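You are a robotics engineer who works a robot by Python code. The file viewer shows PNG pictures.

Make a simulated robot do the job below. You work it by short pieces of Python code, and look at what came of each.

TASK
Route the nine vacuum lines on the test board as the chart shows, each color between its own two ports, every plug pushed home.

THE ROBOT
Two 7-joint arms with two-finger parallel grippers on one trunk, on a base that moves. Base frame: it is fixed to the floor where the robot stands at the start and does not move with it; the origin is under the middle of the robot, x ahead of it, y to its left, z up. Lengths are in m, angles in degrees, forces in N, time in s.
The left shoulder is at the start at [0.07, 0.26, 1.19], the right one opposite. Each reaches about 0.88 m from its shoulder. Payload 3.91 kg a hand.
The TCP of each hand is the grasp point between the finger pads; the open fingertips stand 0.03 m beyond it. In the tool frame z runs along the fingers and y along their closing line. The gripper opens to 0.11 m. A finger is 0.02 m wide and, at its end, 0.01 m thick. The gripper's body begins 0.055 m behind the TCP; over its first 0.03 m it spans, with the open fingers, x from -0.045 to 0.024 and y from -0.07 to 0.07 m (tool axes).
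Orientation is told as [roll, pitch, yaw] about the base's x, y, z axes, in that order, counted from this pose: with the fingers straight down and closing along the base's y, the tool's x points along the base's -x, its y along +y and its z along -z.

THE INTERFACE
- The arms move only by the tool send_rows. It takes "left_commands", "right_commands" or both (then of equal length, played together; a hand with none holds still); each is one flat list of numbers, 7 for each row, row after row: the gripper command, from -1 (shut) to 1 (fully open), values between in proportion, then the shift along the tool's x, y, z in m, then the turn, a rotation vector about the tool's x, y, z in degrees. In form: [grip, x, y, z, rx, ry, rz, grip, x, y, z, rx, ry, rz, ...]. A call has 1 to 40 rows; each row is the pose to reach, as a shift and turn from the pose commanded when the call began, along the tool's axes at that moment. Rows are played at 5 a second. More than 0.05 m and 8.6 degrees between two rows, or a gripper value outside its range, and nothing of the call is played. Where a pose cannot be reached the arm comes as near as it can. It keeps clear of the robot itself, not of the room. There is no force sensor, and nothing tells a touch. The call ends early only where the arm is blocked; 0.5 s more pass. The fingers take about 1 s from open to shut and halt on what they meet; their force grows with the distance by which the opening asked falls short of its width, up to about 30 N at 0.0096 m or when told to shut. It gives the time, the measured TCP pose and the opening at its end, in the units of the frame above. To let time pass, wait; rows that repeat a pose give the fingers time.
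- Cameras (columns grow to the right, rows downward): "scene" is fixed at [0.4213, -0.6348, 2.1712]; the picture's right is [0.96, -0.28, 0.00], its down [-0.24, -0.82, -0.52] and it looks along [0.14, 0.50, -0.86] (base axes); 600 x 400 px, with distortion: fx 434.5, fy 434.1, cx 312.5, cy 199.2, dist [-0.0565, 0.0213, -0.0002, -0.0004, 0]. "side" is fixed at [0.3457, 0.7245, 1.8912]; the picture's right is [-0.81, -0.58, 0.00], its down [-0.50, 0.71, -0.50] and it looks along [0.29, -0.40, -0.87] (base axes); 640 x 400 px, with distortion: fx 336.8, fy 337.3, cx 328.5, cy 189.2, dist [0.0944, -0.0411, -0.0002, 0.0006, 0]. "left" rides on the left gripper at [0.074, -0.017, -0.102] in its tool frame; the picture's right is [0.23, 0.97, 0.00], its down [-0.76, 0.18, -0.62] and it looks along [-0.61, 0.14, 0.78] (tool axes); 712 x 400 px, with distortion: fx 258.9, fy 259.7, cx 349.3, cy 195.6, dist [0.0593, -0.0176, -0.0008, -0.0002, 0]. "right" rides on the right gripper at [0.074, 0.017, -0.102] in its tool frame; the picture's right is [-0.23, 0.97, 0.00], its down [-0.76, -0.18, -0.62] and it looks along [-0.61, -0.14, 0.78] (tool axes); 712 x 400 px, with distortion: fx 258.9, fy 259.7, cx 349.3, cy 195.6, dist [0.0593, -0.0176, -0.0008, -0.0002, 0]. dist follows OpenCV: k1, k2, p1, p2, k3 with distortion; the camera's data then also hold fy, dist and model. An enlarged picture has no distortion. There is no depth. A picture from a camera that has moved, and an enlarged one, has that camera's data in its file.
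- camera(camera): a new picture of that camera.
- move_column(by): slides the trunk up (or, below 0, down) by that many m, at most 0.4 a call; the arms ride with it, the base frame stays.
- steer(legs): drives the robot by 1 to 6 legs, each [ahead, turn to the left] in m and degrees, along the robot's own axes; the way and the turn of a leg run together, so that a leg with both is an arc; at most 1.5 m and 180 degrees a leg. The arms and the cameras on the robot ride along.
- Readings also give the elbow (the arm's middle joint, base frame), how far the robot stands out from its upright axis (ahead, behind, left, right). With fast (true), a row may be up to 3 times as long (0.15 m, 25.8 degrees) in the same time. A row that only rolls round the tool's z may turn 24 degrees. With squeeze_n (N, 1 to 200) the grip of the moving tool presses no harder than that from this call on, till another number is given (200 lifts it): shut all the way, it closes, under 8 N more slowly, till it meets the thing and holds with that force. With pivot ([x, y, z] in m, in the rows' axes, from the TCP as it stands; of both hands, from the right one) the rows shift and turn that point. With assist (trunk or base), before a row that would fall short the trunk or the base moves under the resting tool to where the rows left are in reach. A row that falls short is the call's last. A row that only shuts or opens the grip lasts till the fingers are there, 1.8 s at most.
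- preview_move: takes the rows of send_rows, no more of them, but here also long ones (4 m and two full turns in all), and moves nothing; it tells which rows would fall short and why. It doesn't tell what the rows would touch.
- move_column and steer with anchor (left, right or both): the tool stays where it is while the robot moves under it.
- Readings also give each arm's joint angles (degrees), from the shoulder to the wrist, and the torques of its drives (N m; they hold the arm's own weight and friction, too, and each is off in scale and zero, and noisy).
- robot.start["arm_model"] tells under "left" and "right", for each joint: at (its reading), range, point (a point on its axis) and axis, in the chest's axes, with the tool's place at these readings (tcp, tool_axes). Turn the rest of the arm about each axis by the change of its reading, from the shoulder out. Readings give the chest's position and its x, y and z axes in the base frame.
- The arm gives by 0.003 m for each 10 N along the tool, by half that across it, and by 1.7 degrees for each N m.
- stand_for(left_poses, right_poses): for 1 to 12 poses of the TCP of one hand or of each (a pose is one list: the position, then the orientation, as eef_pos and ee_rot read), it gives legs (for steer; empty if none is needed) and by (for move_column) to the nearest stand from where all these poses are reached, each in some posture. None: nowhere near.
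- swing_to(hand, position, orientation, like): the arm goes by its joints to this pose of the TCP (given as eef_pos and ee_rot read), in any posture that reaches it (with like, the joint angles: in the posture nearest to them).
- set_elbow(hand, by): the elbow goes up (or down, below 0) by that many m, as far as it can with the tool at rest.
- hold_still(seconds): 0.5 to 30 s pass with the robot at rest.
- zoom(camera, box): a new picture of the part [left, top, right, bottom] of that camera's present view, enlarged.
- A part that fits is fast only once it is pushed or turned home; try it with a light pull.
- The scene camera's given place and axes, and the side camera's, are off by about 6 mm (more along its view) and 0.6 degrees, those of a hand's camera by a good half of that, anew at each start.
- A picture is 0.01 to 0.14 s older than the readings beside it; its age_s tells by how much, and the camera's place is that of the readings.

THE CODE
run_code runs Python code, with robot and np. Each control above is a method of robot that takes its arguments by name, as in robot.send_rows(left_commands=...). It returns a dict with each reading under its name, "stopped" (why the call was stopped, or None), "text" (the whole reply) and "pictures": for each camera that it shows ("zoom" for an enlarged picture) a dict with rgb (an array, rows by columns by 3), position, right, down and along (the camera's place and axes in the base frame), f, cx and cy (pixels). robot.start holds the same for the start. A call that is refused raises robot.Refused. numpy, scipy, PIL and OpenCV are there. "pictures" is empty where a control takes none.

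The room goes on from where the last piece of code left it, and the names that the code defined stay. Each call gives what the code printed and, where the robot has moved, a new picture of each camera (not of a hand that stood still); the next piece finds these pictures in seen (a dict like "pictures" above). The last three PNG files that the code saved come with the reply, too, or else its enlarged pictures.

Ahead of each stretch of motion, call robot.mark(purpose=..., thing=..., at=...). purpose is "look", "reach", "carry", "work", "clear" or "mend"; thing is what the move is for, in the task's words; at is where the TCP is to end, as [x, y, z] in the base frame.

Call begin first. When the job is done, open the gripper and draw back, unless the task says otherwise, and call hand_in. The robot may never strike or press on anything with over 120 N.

Request:
begin()

```text
The code runs in /workdir/runs/start0.
t: 0.0
left_eef_pos: [0.4115, 0.3606, 1.2055]
left_ee_rot: [-0.1, 0.0, -0.1]
left_opening: 0.1099
left_joint angles: [-12.9, 146.7, 26.7, 116.5, -60.6, 48.3, 150.6]
left_joint torques: [14.42, 5.2, 3.99, -7.96, 0.0, 0.02, -0.01]
left_elbow: [0.1717, 0.4556, 1.4993]
right_eef_pos: [0.3165, -0.0111, 1.2335]
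right_ee_rot: [-0.1, 0.0, -0.1]
right_opening: 0.11
right_joint angles: [136.6, 4.8, -77.8, 112.0, -82.9, 48.4, -154.3]
right_joint torques: [13.45, 4.83, 5.2, -4.82, -0.03, 0.29, 0.03]
right_elbow: [0.3256, -0.2643, 1.4731]
trunk travel left (down, up): [-0.7, 0.24]
robot x, y, heading: [-0.0019, 0.0003, -0.1]
stands out: [0.465, 0.284, 0.536, 0.332]
chest position: [0.0003, 0.0009, 1.1909]
chest axes: [[1.0, 0.0, -0.0001], [0.0, 1.0, -0.0001], [0.0001, 0.0001, 1.0]]
at 0 s; pictures: scene, right, left, side
```

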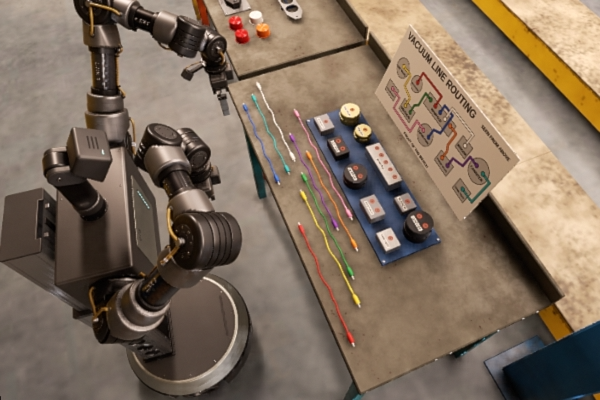

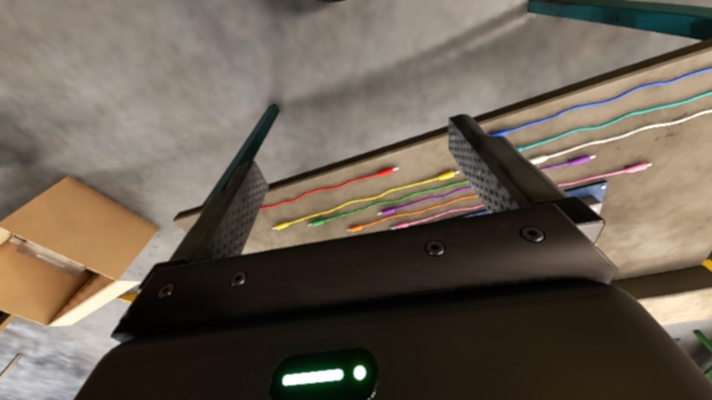

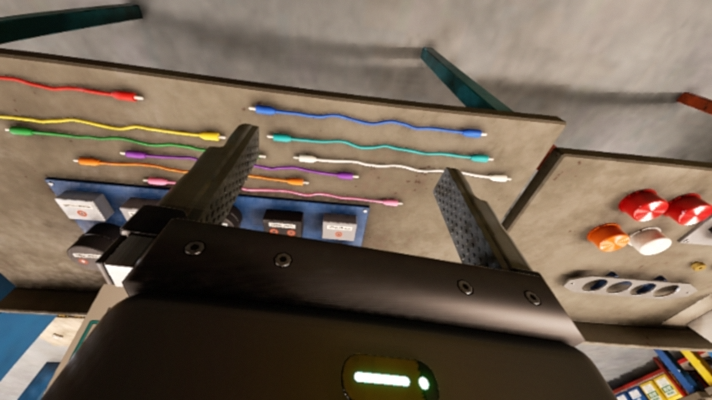

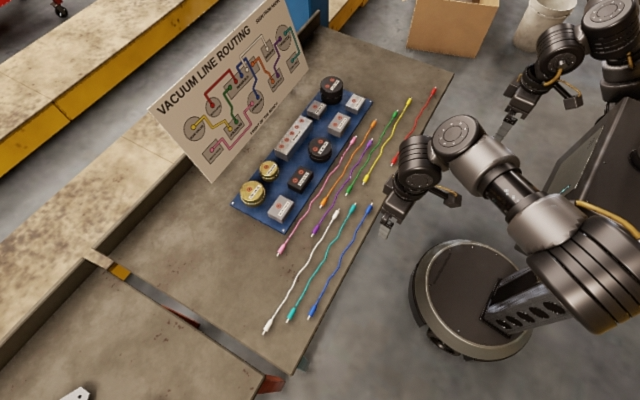

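```python
from PIL import Image
import cv2, json
print(robot.start.keys())
print({k:v for k,v in robot.start.items() if k not in('pictures','text')})
def save(p,name,scale=1):
    im=Image.fromarray(p['rgb'])
    if scale!=1: im=im.resize((int(im.width*scale),int(im.height*scale)),Image.LANCZOS)
    im.save(name)
z=robot.zoom(camera='scene',box=[365,20,535,225]); p=z['pictures']['zoom']; print(p['rgb'].shape,{k:v for k,v in p.items() if k!='rgb'}); save(p,'a.png')
z=robot.zoom(camera='side',box=[140,0,320,190]); p=z['pictures']['zoom']; save(p,'b.png')
z=robot.zoom(camera='scene',box=[295,95,455,275]); p=z['pictures']['zoom']; save(p,'c.png')
```

```text
dict_keys(['stopped', 'text', 't', 'left_eef_pos', 'left_ee_rot', 'left_opening', 'left_joint angles', 'left_joint torques', 'left_elbow', 'right_eef_pos', 'right_ee_rot', 'right_opening', 'right_joint angles', 'right_joint torques', 'right_elbow', 'trunk travel left (down, up)', 'robot x, y, heading', 'stands out', 'chest position', 'chest axes', 'pictures', 'arm_model'])
{'stopped': None, 't': 0.0, 'left_eef_pos': [0.4115, 0.3606, 1.2055], 'left_ee_rot': [-0.1, 0.0, -0.1], 'left_opening': 0.1099, 'left_joint angles': [-12.9, 146.7, 26.7, 116.5, -60.6, 48.3, 150.6], 'left_joint torques': [14.42, 5.2, 3.99, -7.96, 0.0, 0.02, -0.01], 'left_elbow': [0.1717, 0.4556, 1.4993], 'right_eef_pos': [0.3165, -0.0111, 1.2335], 'right_ee_rot': [-0.1, 0.0, -0.1], 'right_opening': 0.11, 'right_joint angles': [136.6, 4.8, -77.8, 112.0, -82.9, 48.4, -154.3], 'right_joint torques': [13.45, 4.83, 5.2, -4.82, -0.03, 0.29, 0.03], 'right_elbow': [0.3256, -0.2643, 1.4731], 'trunk travel left (down, up)': [-0.7, 0.24], 'robot x, y, heading': [-0.0019, 0.0003, -0.1], 'stands out': [0.465, 0.284, 0.536, 0.332], 'chest position': [0.0003, 0.0009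, 1.1909], 'chest axes': [[1.0, 0.0, -0.0001], [0.0, 1.0, -0.0001], [0.0001, 0.0001, 1.0]], 'arm_model': {'left': {'at': [-12.95, 146.68, 26.72, 116.46, -60.58, 48.28, 150.65], 'range': [[-66.0, 170.0], [-23.0, 147.0], [-147.0, 147.0], [2.0, 144.0], [-84.0, 84.0], [-115.0, 115.0], [-172.0, 172.0]], 'point': [[0.0698, 0.1876, 0.0001], [0.0698, 0.26, 0.0001], [0.0911, 0.3223, 0.0926], [0.1694, 0.4562, 0.3096], [0.3604, 0.3314, 0.2569], [0.4109, 0.3596, 0.2054], [0.411, 0.3597, 0.1504]], 'axis': [[0.0, -1.0, -0.0001], [0.9746, 0.0, -0.224], [-0.1871, -0.5493, -0.8144], [0.3283, 0.7464, -0.5788], [-0.5801, -0.3243, -0.7472], [-0.488, 0.8728, 0.0001], [-0.001, -0.0007, 1.0]], 'slides': [False, False, False, False, False, False, False], 'tcp': [0.4111, 0.3598, 0.0154], 'tool_axes': [[-1.0, 0.0024, -0.001], [0.0024, 1.0, 0.0007], [0.001, 0.0007, -1.0]]}, 'right': {'at': [136.62, 4.85, -77.85, 112.02, -82.88, 48.42, -154.28], 'range': [[-66.0, 170.0], [-23.0, 147.0], [-147.0, 147.0], [2.0, 144.0], [-84.0, 84.0], [-115.0, 115.0], [-172.0, 172.0]], 'point': [[0.0698, -0.188, 0.0001], [0.0698, -0.2603, 0.0], [0.1475, -0.2699, 0.0823], [0.3258, -0.2621, 0.2805], [0.2641, -0.0363, 0.2847], [0.3164, -0.0112, 0.2333], [0.3164, -0.0112, 0.1783]], 'axis': [[0.0, -1.0, -0.0001], [0.727, 0.0001, -0.6867], [0.6842, -0.0846, 0.7243], [-0.7229, -0.2099, 0.6583], [0.5982, 0.2868, 0.7483], [-0.4328, 0.9015, 0.0004], [0.0002, 0.0006, -1.0]], 'slides': [False, False, False, False, False, False, False], 'tcp': [0.3164, -0.0111, 0.0433], 'tool_axes': [[-1.0, 0.0013, -0.0002], [0.0013, 1.0, 0.0006], [0.0002, 0.0006, -1.0]]}}}
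(396, 600, 3) {'position': array([ 0.4213, -0.6348,  2.1712]), 'right': array([ 0.9604, -0.2787,  0.    ]), 'down': array([-0.2386, -0.8222, -0.5167]), 'along': array([ 0.144 ,  0.4962, -0.8562]), 'f': 820.7, 'cx': 35.4, 'cy': 346.1, 'age_s': 0.045}
at 0 s; pictures: a.png, b.png, c.png
```

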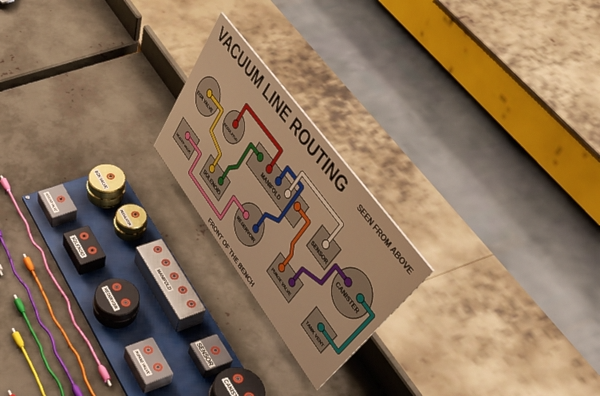

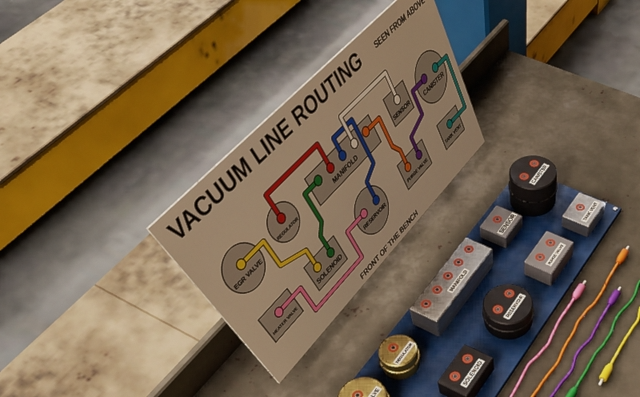

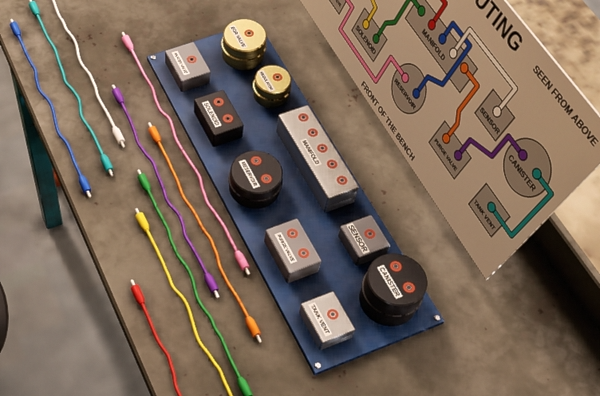

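```python
for c in ['scene','side','left','right']:
    print(c,{k:v for k,v in robot.start['pictures'][c].items() if k!='rgb'})
def Rm(p): return np.array([p['right'],p['down'],p['along']],float)
def proj(p,X):
    X=np.asarray(X,float); q=(X-np.array(p['position']))@Rm(p).T
    x=q[...,0]/q[...,2]; y=q[...,1]/q[...,2]
    if p.get('dist') is not None:
        k1,k2,p1,p2,k3=p['dist']; r2=x*x+y*y; s=1+k1*r2+k2*r2**2+k3*r2**3
        x,y=x*s+2*p1*x*y+p2*(r2+2*x*x), y*s+p1*(r2+2*y*y)+2*p2*x*y
    return np.stack([p['f']*x+p['cx'],p.get('fy',p['f'])*y+p['cy']],-1)
def ray(p,uv):
    uv=np.asarray(uv,float)
    if p.get('dist') is not None:
        K=np.array([[p['f'],0,p['cx']],[0,p.get('fy',p['f']),p['cy']],[0,0,1]])
        xy=cv2.undistortPoints(uv.reshape(-1,1,2),K,np.array(p['dist'],float)).reshape(uv.shape)
    else: xy=(uv-[p['cx'],p['cy']])/p['f']
    d=np.concatenate([xy,np.ones(xy.shape[:-1]+(1,))],-1)@Rm(p)
    return d/np.linalg.norm(d,axis=-1,keepdims=True)
def onz(p,uv,z):
    d=ray(p,uv); o=np.array(p['position']); return o+d*((z-o[2])/d[...,2])[...,None]
def tri(obs):
    A=np.zeros((3,3));b=np.zeros(3);L=[]
    for p,uv in obs:
        d=ray(p,uv);o=np.array(p['position']);M=np.eye(3)-np.outer(d,d);A+=M;b+=M@o;L.append((M,o))
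    X=np.linalg.solve(A,b); return X,[float(np.linalg.norm(M@(X-o))) for M,o in L]
def mosaic(cam,box,k=6):
    base=robot.camera(camera=cam)['pictures'][cam]
    H,W=base['rgb'].shape[:2]; w,h=W/k,H/k
    l,t,r,b=box; tiles=[]
    nx=max(1,int(np.ceil((r-l-w)/(w*0.85)))+1); ny=max(1,int(np.ceil((b-t-h)/(h*0.85)))+1)
    for y in (np.linspace(t,b-h,ny) if ny>1 else [t]):
        for x in (np.linspace(l,r-w,nx) if nx>1 else [l]):
            tiles.append(robot.zoom(camera=cam,box=[float(x),float(y),float(x+w),float(y+h)])['pictures']['zoom'])
    F=base['f']*k
    cs=[]
    for p in tiles:
        hh,ww=p['rgb'].shape[:2]
        cs+= [[(0-p['cx'])/p['f'],(0-p['cy'])/p['f']],[(ww-1-p['cx'])/p['f'],(hh-1-p['cy'])/p['f']]]
    cs=np.array(cs);mn=cs.min(0);mx=cs.max(0)
    Wn,Hn=((mx-mn)*F).astype(int)
    out={kk:tiles[0][kk] for kk in('position','right','down','along')}; out.update(f=F,cx=-mn[0]*F,cy=-mn[1]*F)
    acc=np.zeros((Hn,Wn,3),np.float32);ws=np.zeros((Hn,Wn),np.float32)
    for p in tiles:
        s=F/p['f'];M=np.array([[s,0,out['cx']-s*p['cx']],[0,s,out['cy']-s*p['cy']]])
        hh,ww=p['rgb'].shape[:2]
        wy=np.minimum(np.arange(hh),np.arange(hh)[::-1]);wx=np.minimum(np.arange(ww),np.arange(ww)[::-1])
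        wgt=np.minimum(np.minimum.outer(wy,wx),30).astype(np.float32)
        wg=cv2.warpAffine(wgt,M,(int(Wn),int(Hn)));im=cv2.warpAffine(p['rgb'].astype(np.float32),M,(int(Wn),int(Hn)),flags=cv2.INTER_CUBIC)
        acc+=im*wg[...,None];ws+=wg
    out['rgb']=np.clip(acc/np.maximum(ws,1e-6)[...,None],0,255).astype(np.uint8)
    return out
import time
t0=time.time()
MS=mosaic('scene',[230,60,460,360]); MD=mosaic('side',[215,60,450,345])
print(time.time()-t0,MS['rgb'].shape,MD['rgb'].shape)
save(MS,'a.png');save(MD,'b.png')
```

```text
scene {'position': array([ 0.4213, -0.6348,  2.1712]), 'right': array([ 0.9604, -0.2787,  0.    ]), 'down': array([-0.2386, -0.8222, -0.5167]), 'along': array([ 0.144 ,  0.4962, -0.8562]), 'f': 434.5, 'cx': 312.5, 'cy': 199.2, 'fy': 434.1, 'dist': array([-0.0565,  0.0213, -0.0002, -0.0004,  0.    ]), 'model': 'radial', 'age_s': 0.045}
side {'position': array([0.3457, 0.7245, 1.8912]), 'right': array([-0.8136, -0.5814,  0.    ]), 'down': array([-0.5047,  0.7062, -0.4966]), 'along': array([ 0.2887, -0.404 , -0.868 ]), 'f': 336.8, 'cx': 328.5, 'cy': 189.2, 'fy': 337.3, 'dist': array([ 0.0944, -0.0411, -0.0002,  0.0006,  0.    ]), 'model': 'radial', 'age_s': 0.089}
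left {'position': array([0.3377, 0.3419, 1.3072]), 'right': array([-2.255e-01,  9.742e-01, -5.000e-04]), 'down': array([0.7605, 0.1764, 0.6249]), 'along': array([ 0.6089,  0.1406, -0.7807]), 'f': 258.9, 'cx': 349.3, 'cy': 195.6, 'fy': 259.7, 'dist': array([ 0.0593, -0.0176, -0.0008, -0.0002,  0.    ]), 'model': 'radial', 'age_s': 0.049}
right {'position': array([0.2424, 0.0066, 1.3341]), 'right': array([ 0.2294,  0.9733, -0.0028]), 'down': array([ 0.7628, -0.178 ,  0.6217]), 'along': array([ 0.6046, -0.1447, -0.7832]), 'f': 258.9, 'cx': 349.3, 'cy': 195.6, 'fy': 259.7, 'dist': array([ 0.0593, -0.0176, -0.0008, -0.0002,  0.    ]), 'model': 'radial', 'age_s': 0.046}
28.966350555419922 (1824, 1409, 3) (1684, 1403, 3)
at 0 s; pictures: a.png, b.png
```

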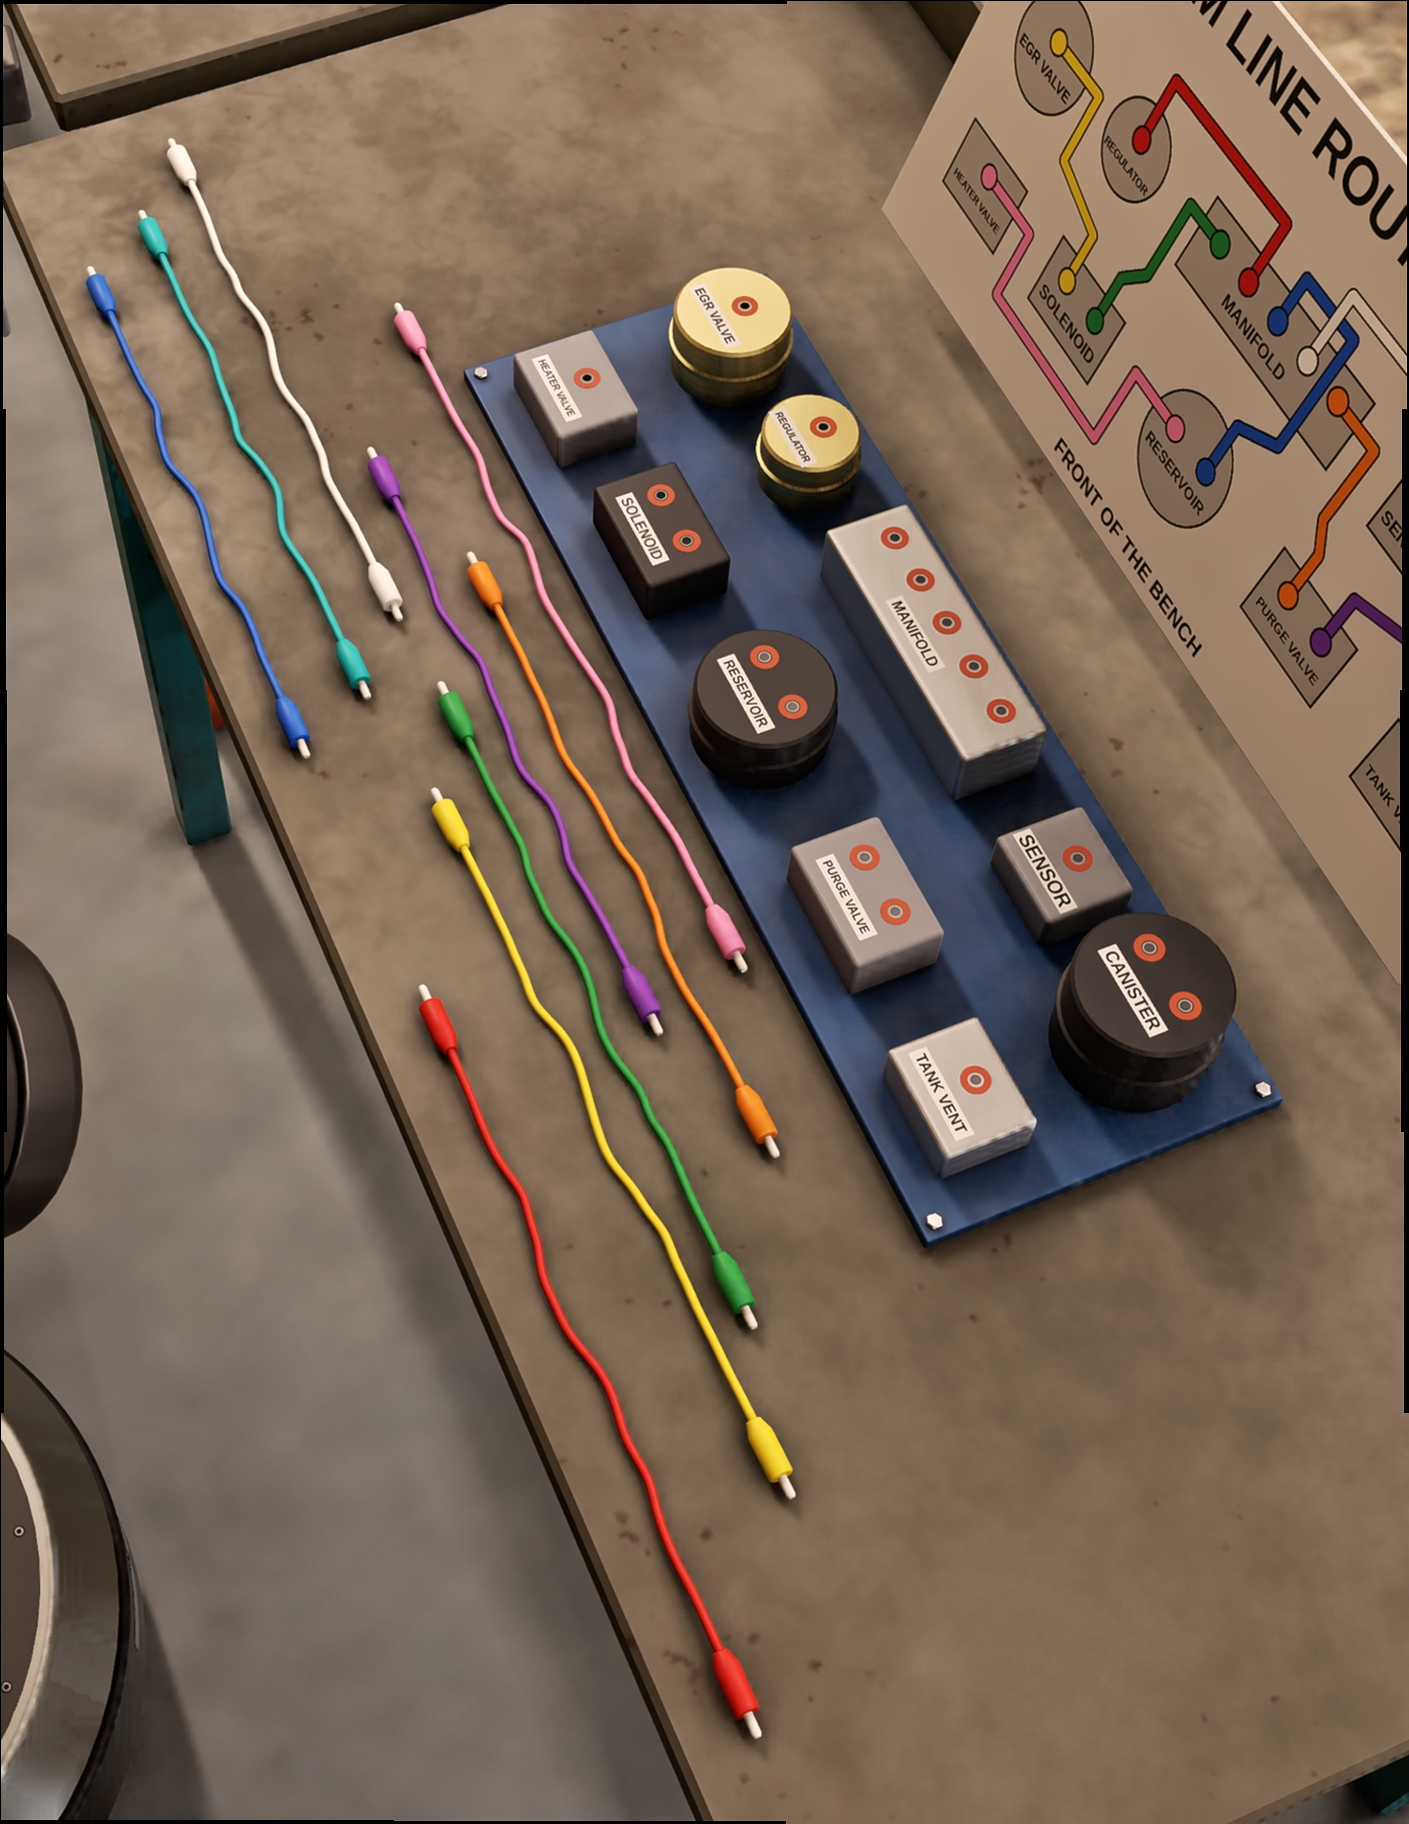

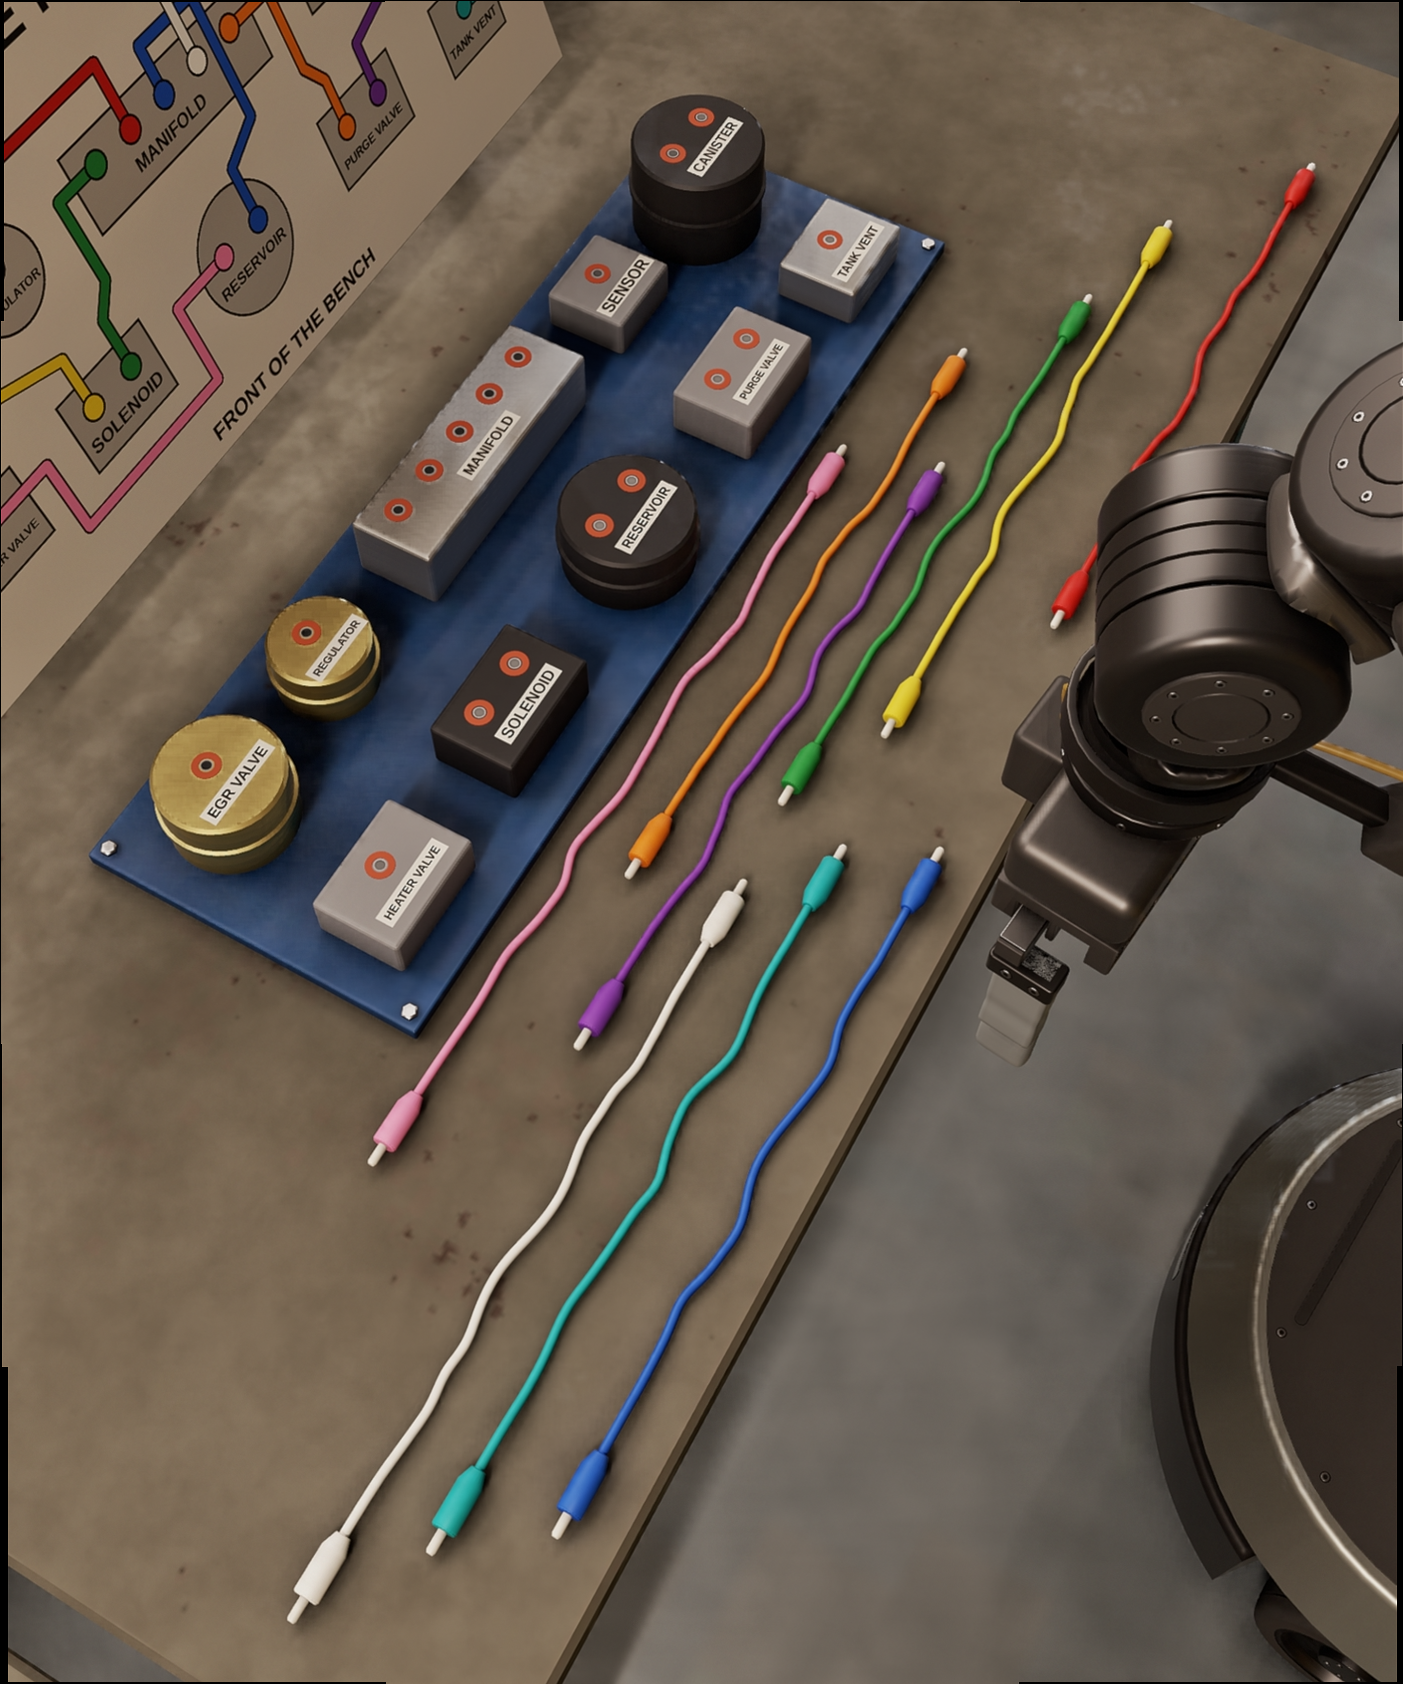

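```python
MC=mosaic('scene',[368,20,525,225],k=5)
save(MC,'a.png')
z=robot.zoom(camera='left',box=[230,80,530,250]); ZL=z['pictures']['zoom']; save(ZL,'b.png')
save(robot.camera(camera='right')['pictures']['right'],'c.png',2)
print(MC['rgb'].shape)
```

```text
(1046, 817, 3)
at 0 s; pictures: a.png, b.png, c.png
```

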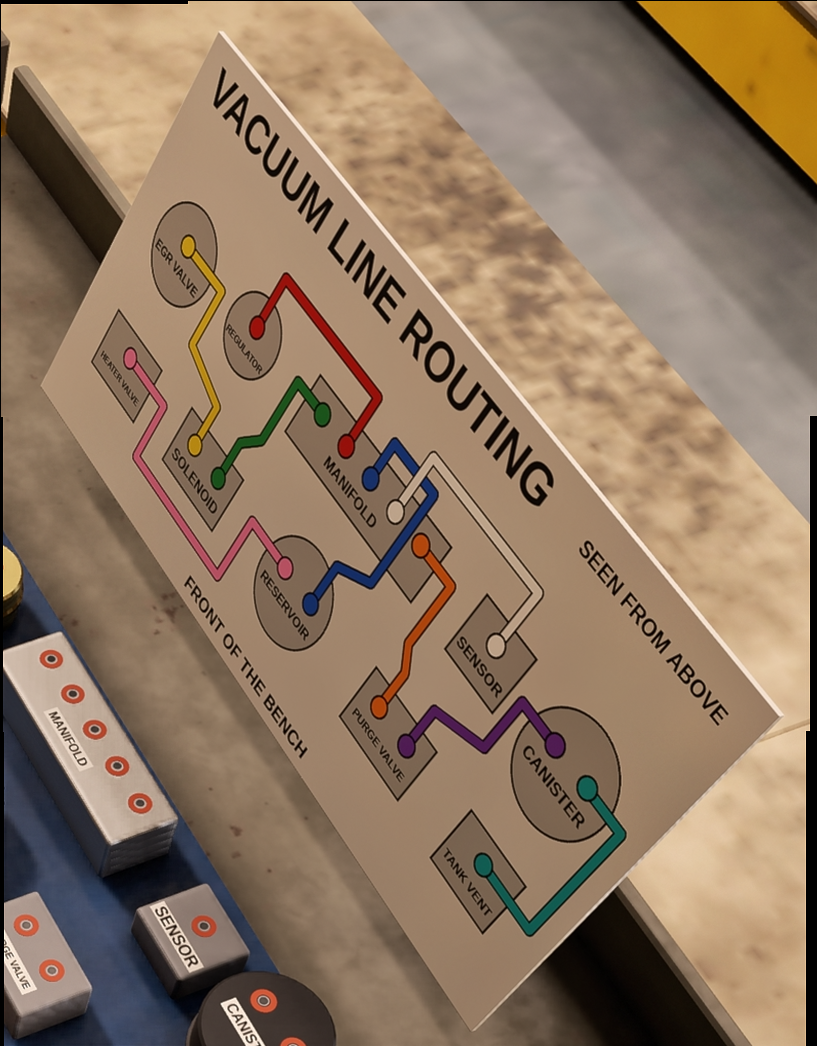

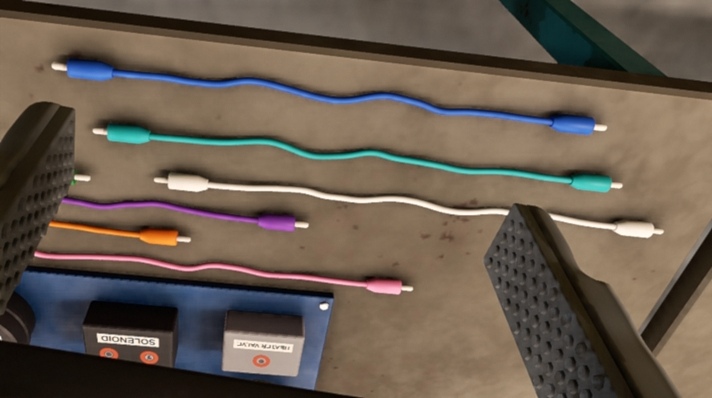

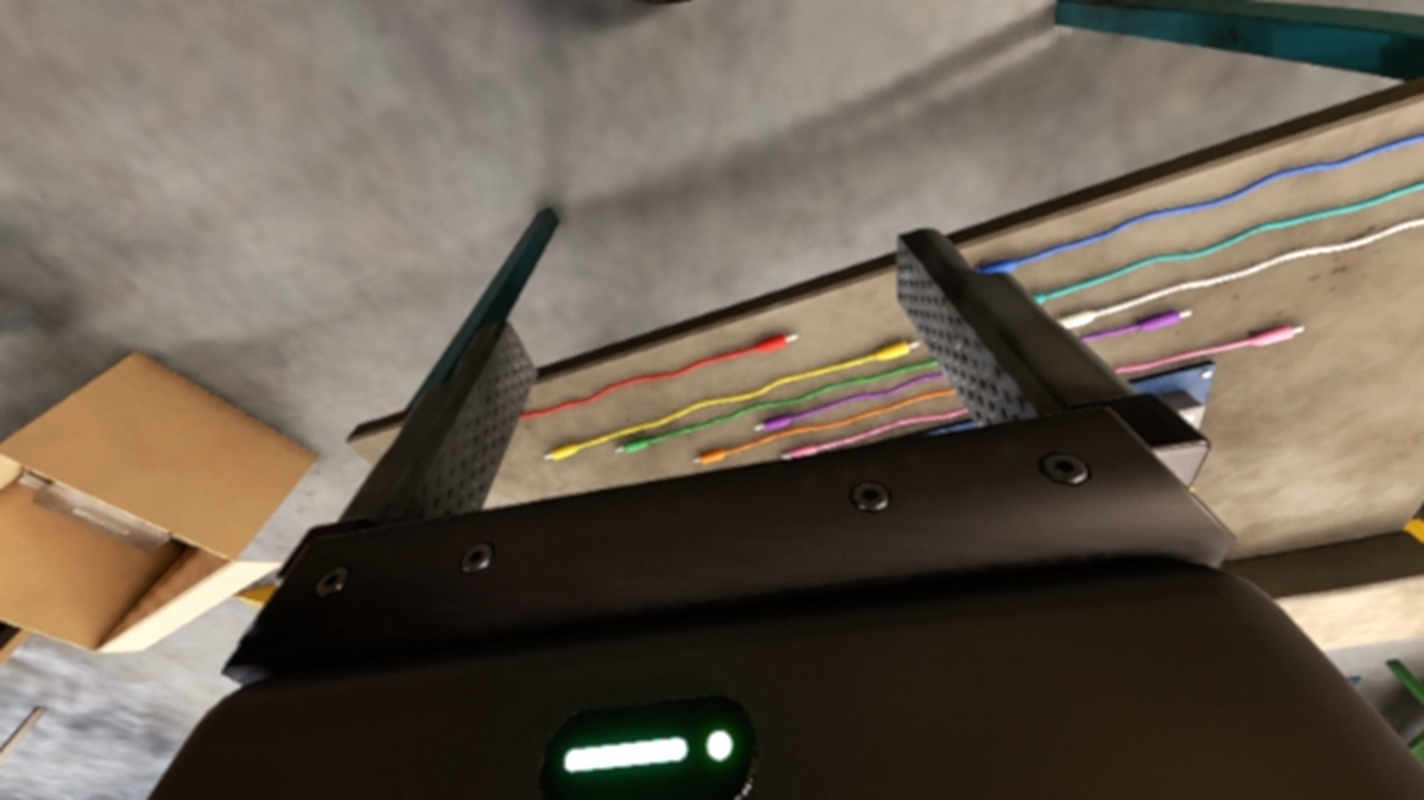

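```python
pS=dict(egr=(744,306),reg=(823,427),heat=(587,378),sol1=(661,495),sol2=(687,540),m1=(894,538),m2=(920,579),m3=(947,622),m4=(974,666),m5=(1001,711),res1=(764,657),res2=(792,707),pur1=(864,857),pur2=(895,911),sen=(1077,858),can1=(1149,948),can2=(1185,1005),tank=(975,1080))
pD=dict(egr=(206,765),reg=(306,632),heat=(380,865),sol1=(479,712),sol2=(514,663),m1=(398,510),m2=(429,470),m3=(459,431),m4=(489,393),m5=(518,357),res1=(599,525),res2=(631,480),pur1=(717,379),pur2=(746,338),sen=(597,273),can1=(672,153),can2=(701,117),tank=(829,239))
def ringfit(p,uv,rad=20,dbg=False):
    u,v=int(round(uv[0])),int(round(uv[1])); im=p['rgb'][v-rad:v+rad+1,u-rad:u+rad+1].astype(float)
    r,g,b=im[...,0],im[...,1],im[...,2]
    s=(r-g)/(r+g+b+1)
    up=4; s=cv2.resize(s,None,fx=up,fy=up,interpolation=cv2.INTER_CUBIC)
    hi=np.percentile(s,92); lo=np.median(np.concatenate([s[0],s[-1],s[:,0],s[:,-1]]))
    m=(s>(hi+lo)/2).astype(np.uint8)
    cs,_=cv2.findContours(m,cv2.RETR_EXTERNAL,cv2.CHAIN_APPROX_NONE); c=max(cs,key=cv2.contourArea)
    (x,y),(a,bb),an=cv2.fitEllipse(c)
    return np.array([(x+.5)/up-.5+u-rad,(y+.5)/up-.5+v-rad]),(a/up,bb/up)
P0={};oS={};oD={}
for k in pS:
    a,sa=ringfit(MS,pS[k]);b,sb=ringfit(MD,pD[k]);oS[k]=a;oD[k]=b
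    X,e=tri([(MS,a),(MD,b)]);P0[k]=X
    print(k,X.round(4),np.round(e,4),a.round(1),b.round(1),round(max(sa)*np.dot(X-MS['position'],MS['along'])/MS['f'],4))
tS=dict(whiteL=(171,140),tealL=(142,211),blueL=(90,268),pinkL=(397,304),purpleL=(371,448),orangeL=(470,553),greenL=(441,683),yellowL=(434,789),redL=(422,986),whiteR=(399,619),tealR=(367,697),blueR=(306,756),pinkR=(743,970),purpleR=(658,1032),orangeR=(775,1156),greenR=(754,1327),yellowR=(792,1497),redR=(758,1736))
tD=dict(whiteL=(291,1620),tealL=(430,1553),blueL=(556,1536),pinkL=(371,1164),purpleL=(577,1048),orangeL=(628,877),greenL=(782,804),yellowL=(884,736),redL=(1054,627),whiteR=(743,881),tealR=(843,846),blueR=(940,848),pinkR=(843,446),purpleR=(941,463),orangeR=(964,349),greenR=(1089,295),yellowR=(1169,221),redR=(1312,164))
T0={}
for k in tS:
    X,e=tri([(MS,tS[k]),(MD,tD[k])]);T0[k]=X;print(k,X.round(4),np.round(e,4))
for a,b in [((481,372),(409,1011)),((934,1221),(928,243))]:
    print(tri([(MS,a),(MD,b)]))
```

```text
egr [0.8829 0.4268 0.9277] [0.0048 0.0048] [744.4 305.6] [206.  764.9] 0.0163
reg [0.9    0.3251 0.9199] [0.0049 0.0049] [823.  426.6] [306.  632.3] 0.0164
heat [0.7738 0.4129 0.9094] [0.005 0.005] [586.6 377.7] [379.6 864.8] 0.0166
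sol1 [0.7885 0.3068 0.9137] [0.005 0.005] [660.6 494.9] [478.7 712.1] 0.018
sol2 [0.7925 0.2691 0.9137] [0.0051 0.0051] [686.2 540.5] [514.  662.9] 0.0181
m1 [0.9104 0.2285 0.9243] [0.0049 0.0049] [894.4 537.5] [397.8 509.5] 0.0164
m2 [0.9141 0.1948 0.9244] [0.0048 0.0048] [920.2 579.4] [428.8 469.8] 0.0164
m3 [0.9177 0.161  0.9246] [0.0048 0.0048] [946.5 622.2] [459.2 431.1] 0.0165
m4 [0.9213 0.1272 0.9248] [0.0048 0.0048] [973.5 665.9] [488.7 393.2] 0.0164
m5 [0.9249 0.0935 0.9249] [0.0048 0.0048] [1000.9  710.5] [517.5 356.4] 0.0165
res1 [0.8064 0.168  0.9241] [0.005 0.005] [764.1 656.6] [598.9 525. ] 0.018
res2 [0.8105 0.1302 0.9243] [0.005 0.005] [792.2 706.4] [631.1 480.2] 0.018
pur1 [0.8184 0.0287 0.9146] [0.005 0.005] [864.3 857. ] [717.1 378.6] 0.0167
pur2 [ 0.8225 -0.009   0.9148] [0.0051 0.0051] [894.9 911.2] [745.9 338.3] 0.0168
sen [ 0.9354 -0.0027  0.9092] [0.0048 0.0048] [1077.4  858. ] [597.  273.2] 0.0169
can1 [ 0.9339 -0.0853  0.9497] [0.0048 0.0048] [1149.1  947.4] [672.6 153. ] 0.0185
can2 [ 0.938  -0.1229  0.9499] [0.0048 0.0048] [1184.9 1005.4] [700.8 116.9] 0.0186
tank [ 0.829  -0.1156  0.9091] [0.0051 0.0051] [ 975.3 1079.6] [829.4 239.3] 0.0166
whiteL [0.5698 0.7308 0.8731] [0.0056 0.0056]
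tealL [0.5359 0.6701 0.8734] [0.006 0.006]
blueL [0.4917 0.6291 0.8731] [0.0058 0.0058]
pinkL [0.6813 0.5392 0.8736] [0.0056 0.0056]
purpleL [0.6331 0.4251 0.8737] [0.0061 0.0061]
orangeL [0.6713 0.3263 0.8738] [0.0059 0.0059]
greenL [0.6274 0.237  0.8735] [0.0062 0.0062]
yellowL [0.6037 0.165  0.874 ] [0.0058 0.0058]
redL [0.562  0.0407 0.8737] [0.0062 0.0062]
whiteR [0.6165 0.2906 0.8732] [0.0051 0.0051]
tealR [0.5829 0.2397 0.8739] [0.0052 0.0052]
blueR [0.5374 0.2089 0.874 ] [0.0052 0.0052]
pinkR [ 7.399e-01 -7.000e-04  8.748e-01] [0.0048 0.0048]
purpleR [ 0.6816 -0.0248  0.8755] [0.0049 0.0049]
orangeR [ 0.7193 -0.114   0.8754] [0.0049 0.0049]
greenR [ 0.6764 -0.2028  0.8754] [0.0052 0.0052]
yellowR [ 0.6654 -0.2934  0.8755] [0.0052 0.0052]
redR [ 0.6105 -0.3989  0.8757] [0.0055 0.0055]
(array([0.71767047, 0.46226991, 0.87874528]), [0.005382815280704028, 0.005382815280704032])
(array([ 0.7865155 , -0.17548956,  0.88096031]), [0.005097247594444867, 0.005097247594444733])
at 0 s; pictures: none, as the robot has not moved
```

```python
G1=mosaic('side',[490,10,620,150]); save(G1,'a.png')
G2=mosaic('scene',[150,10,250,130]); save(G2,'b.png')
def crop(p,c,r,s):
    u,v=int(c[0]),int(c[1]); return cv2.resize(p['rgb'][max(v-r,0):v+r,max(u-r,0):u+r],(2*r*s,2*r*s),interpolation=cv2.INTER_CUBIC)
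im=np.vstack([np.hstack([crop(MS,(738,1690),60,4),crop(MD,(322,1575),60,4)]),np.hstack([crop(MS,(1165,975),60,4),crop(MS,(985,690),60,4)])])
Image.fromarray(im).save('c.png')
```

```text
at 0 s; pictures: a.png, b.png, c.png
```

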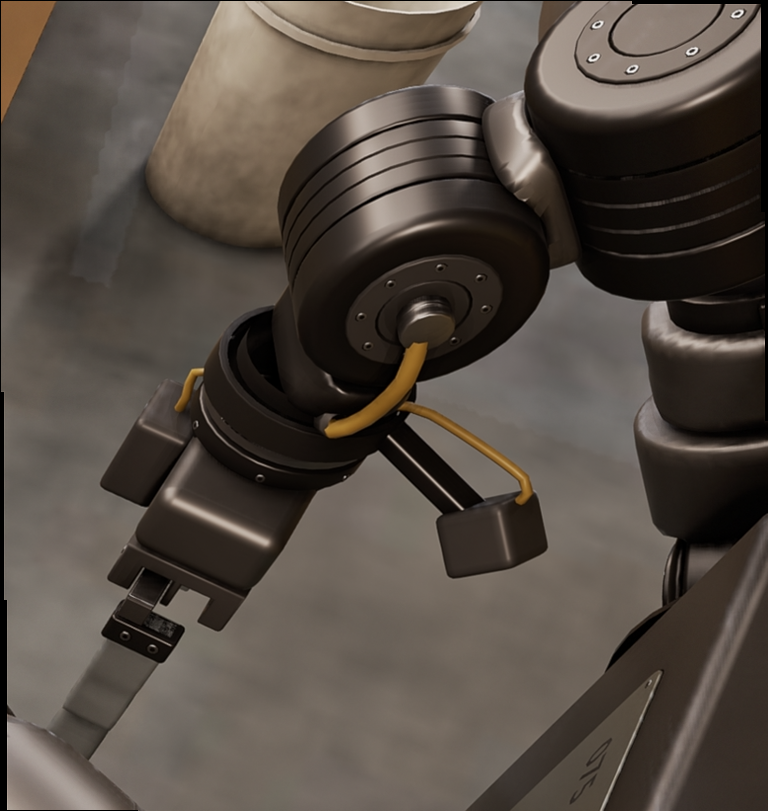

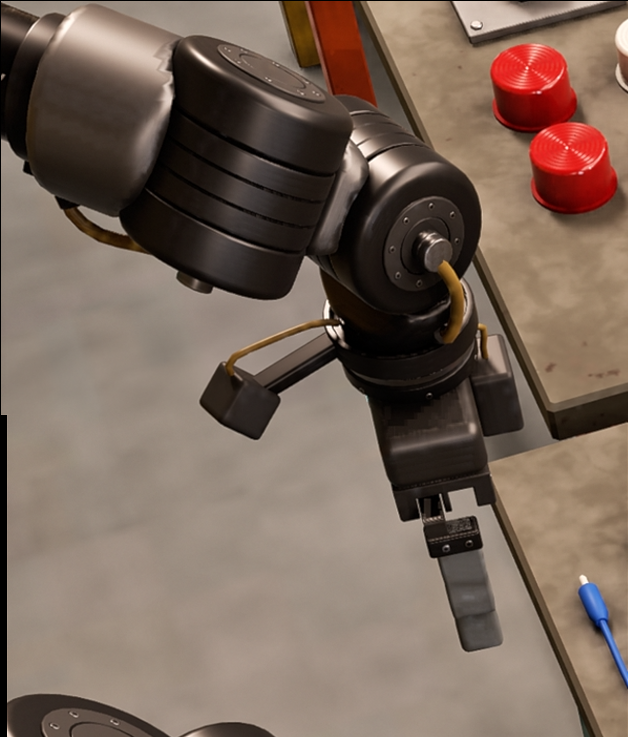

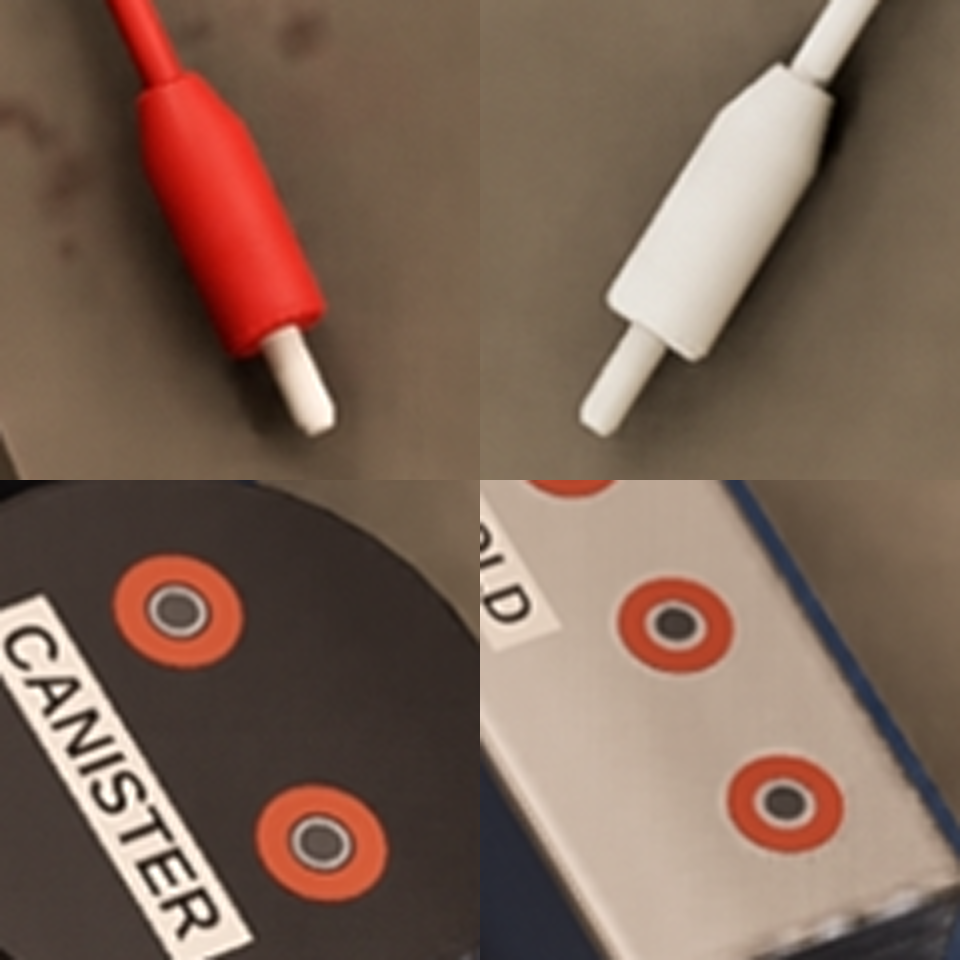

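```python
ML=mosaic('left',[0,80,520,275],k=4); save(ML,'a.png')
MR=mosaic('right',[255,140,665,240],k=4); save(MR,'b.png')
print(ML['rgb'].shape,MR['rgb'].shape)
import pickle
pickle.dump(dict(MS=MS,MD=MD,ML=ML,MR=MR,G1=G1,G2=G2),open('start.pkl','wb'))
```

```text
(770, 2022, 3) (397, 1600, 3)
at 0 s; pictures: b.png
```

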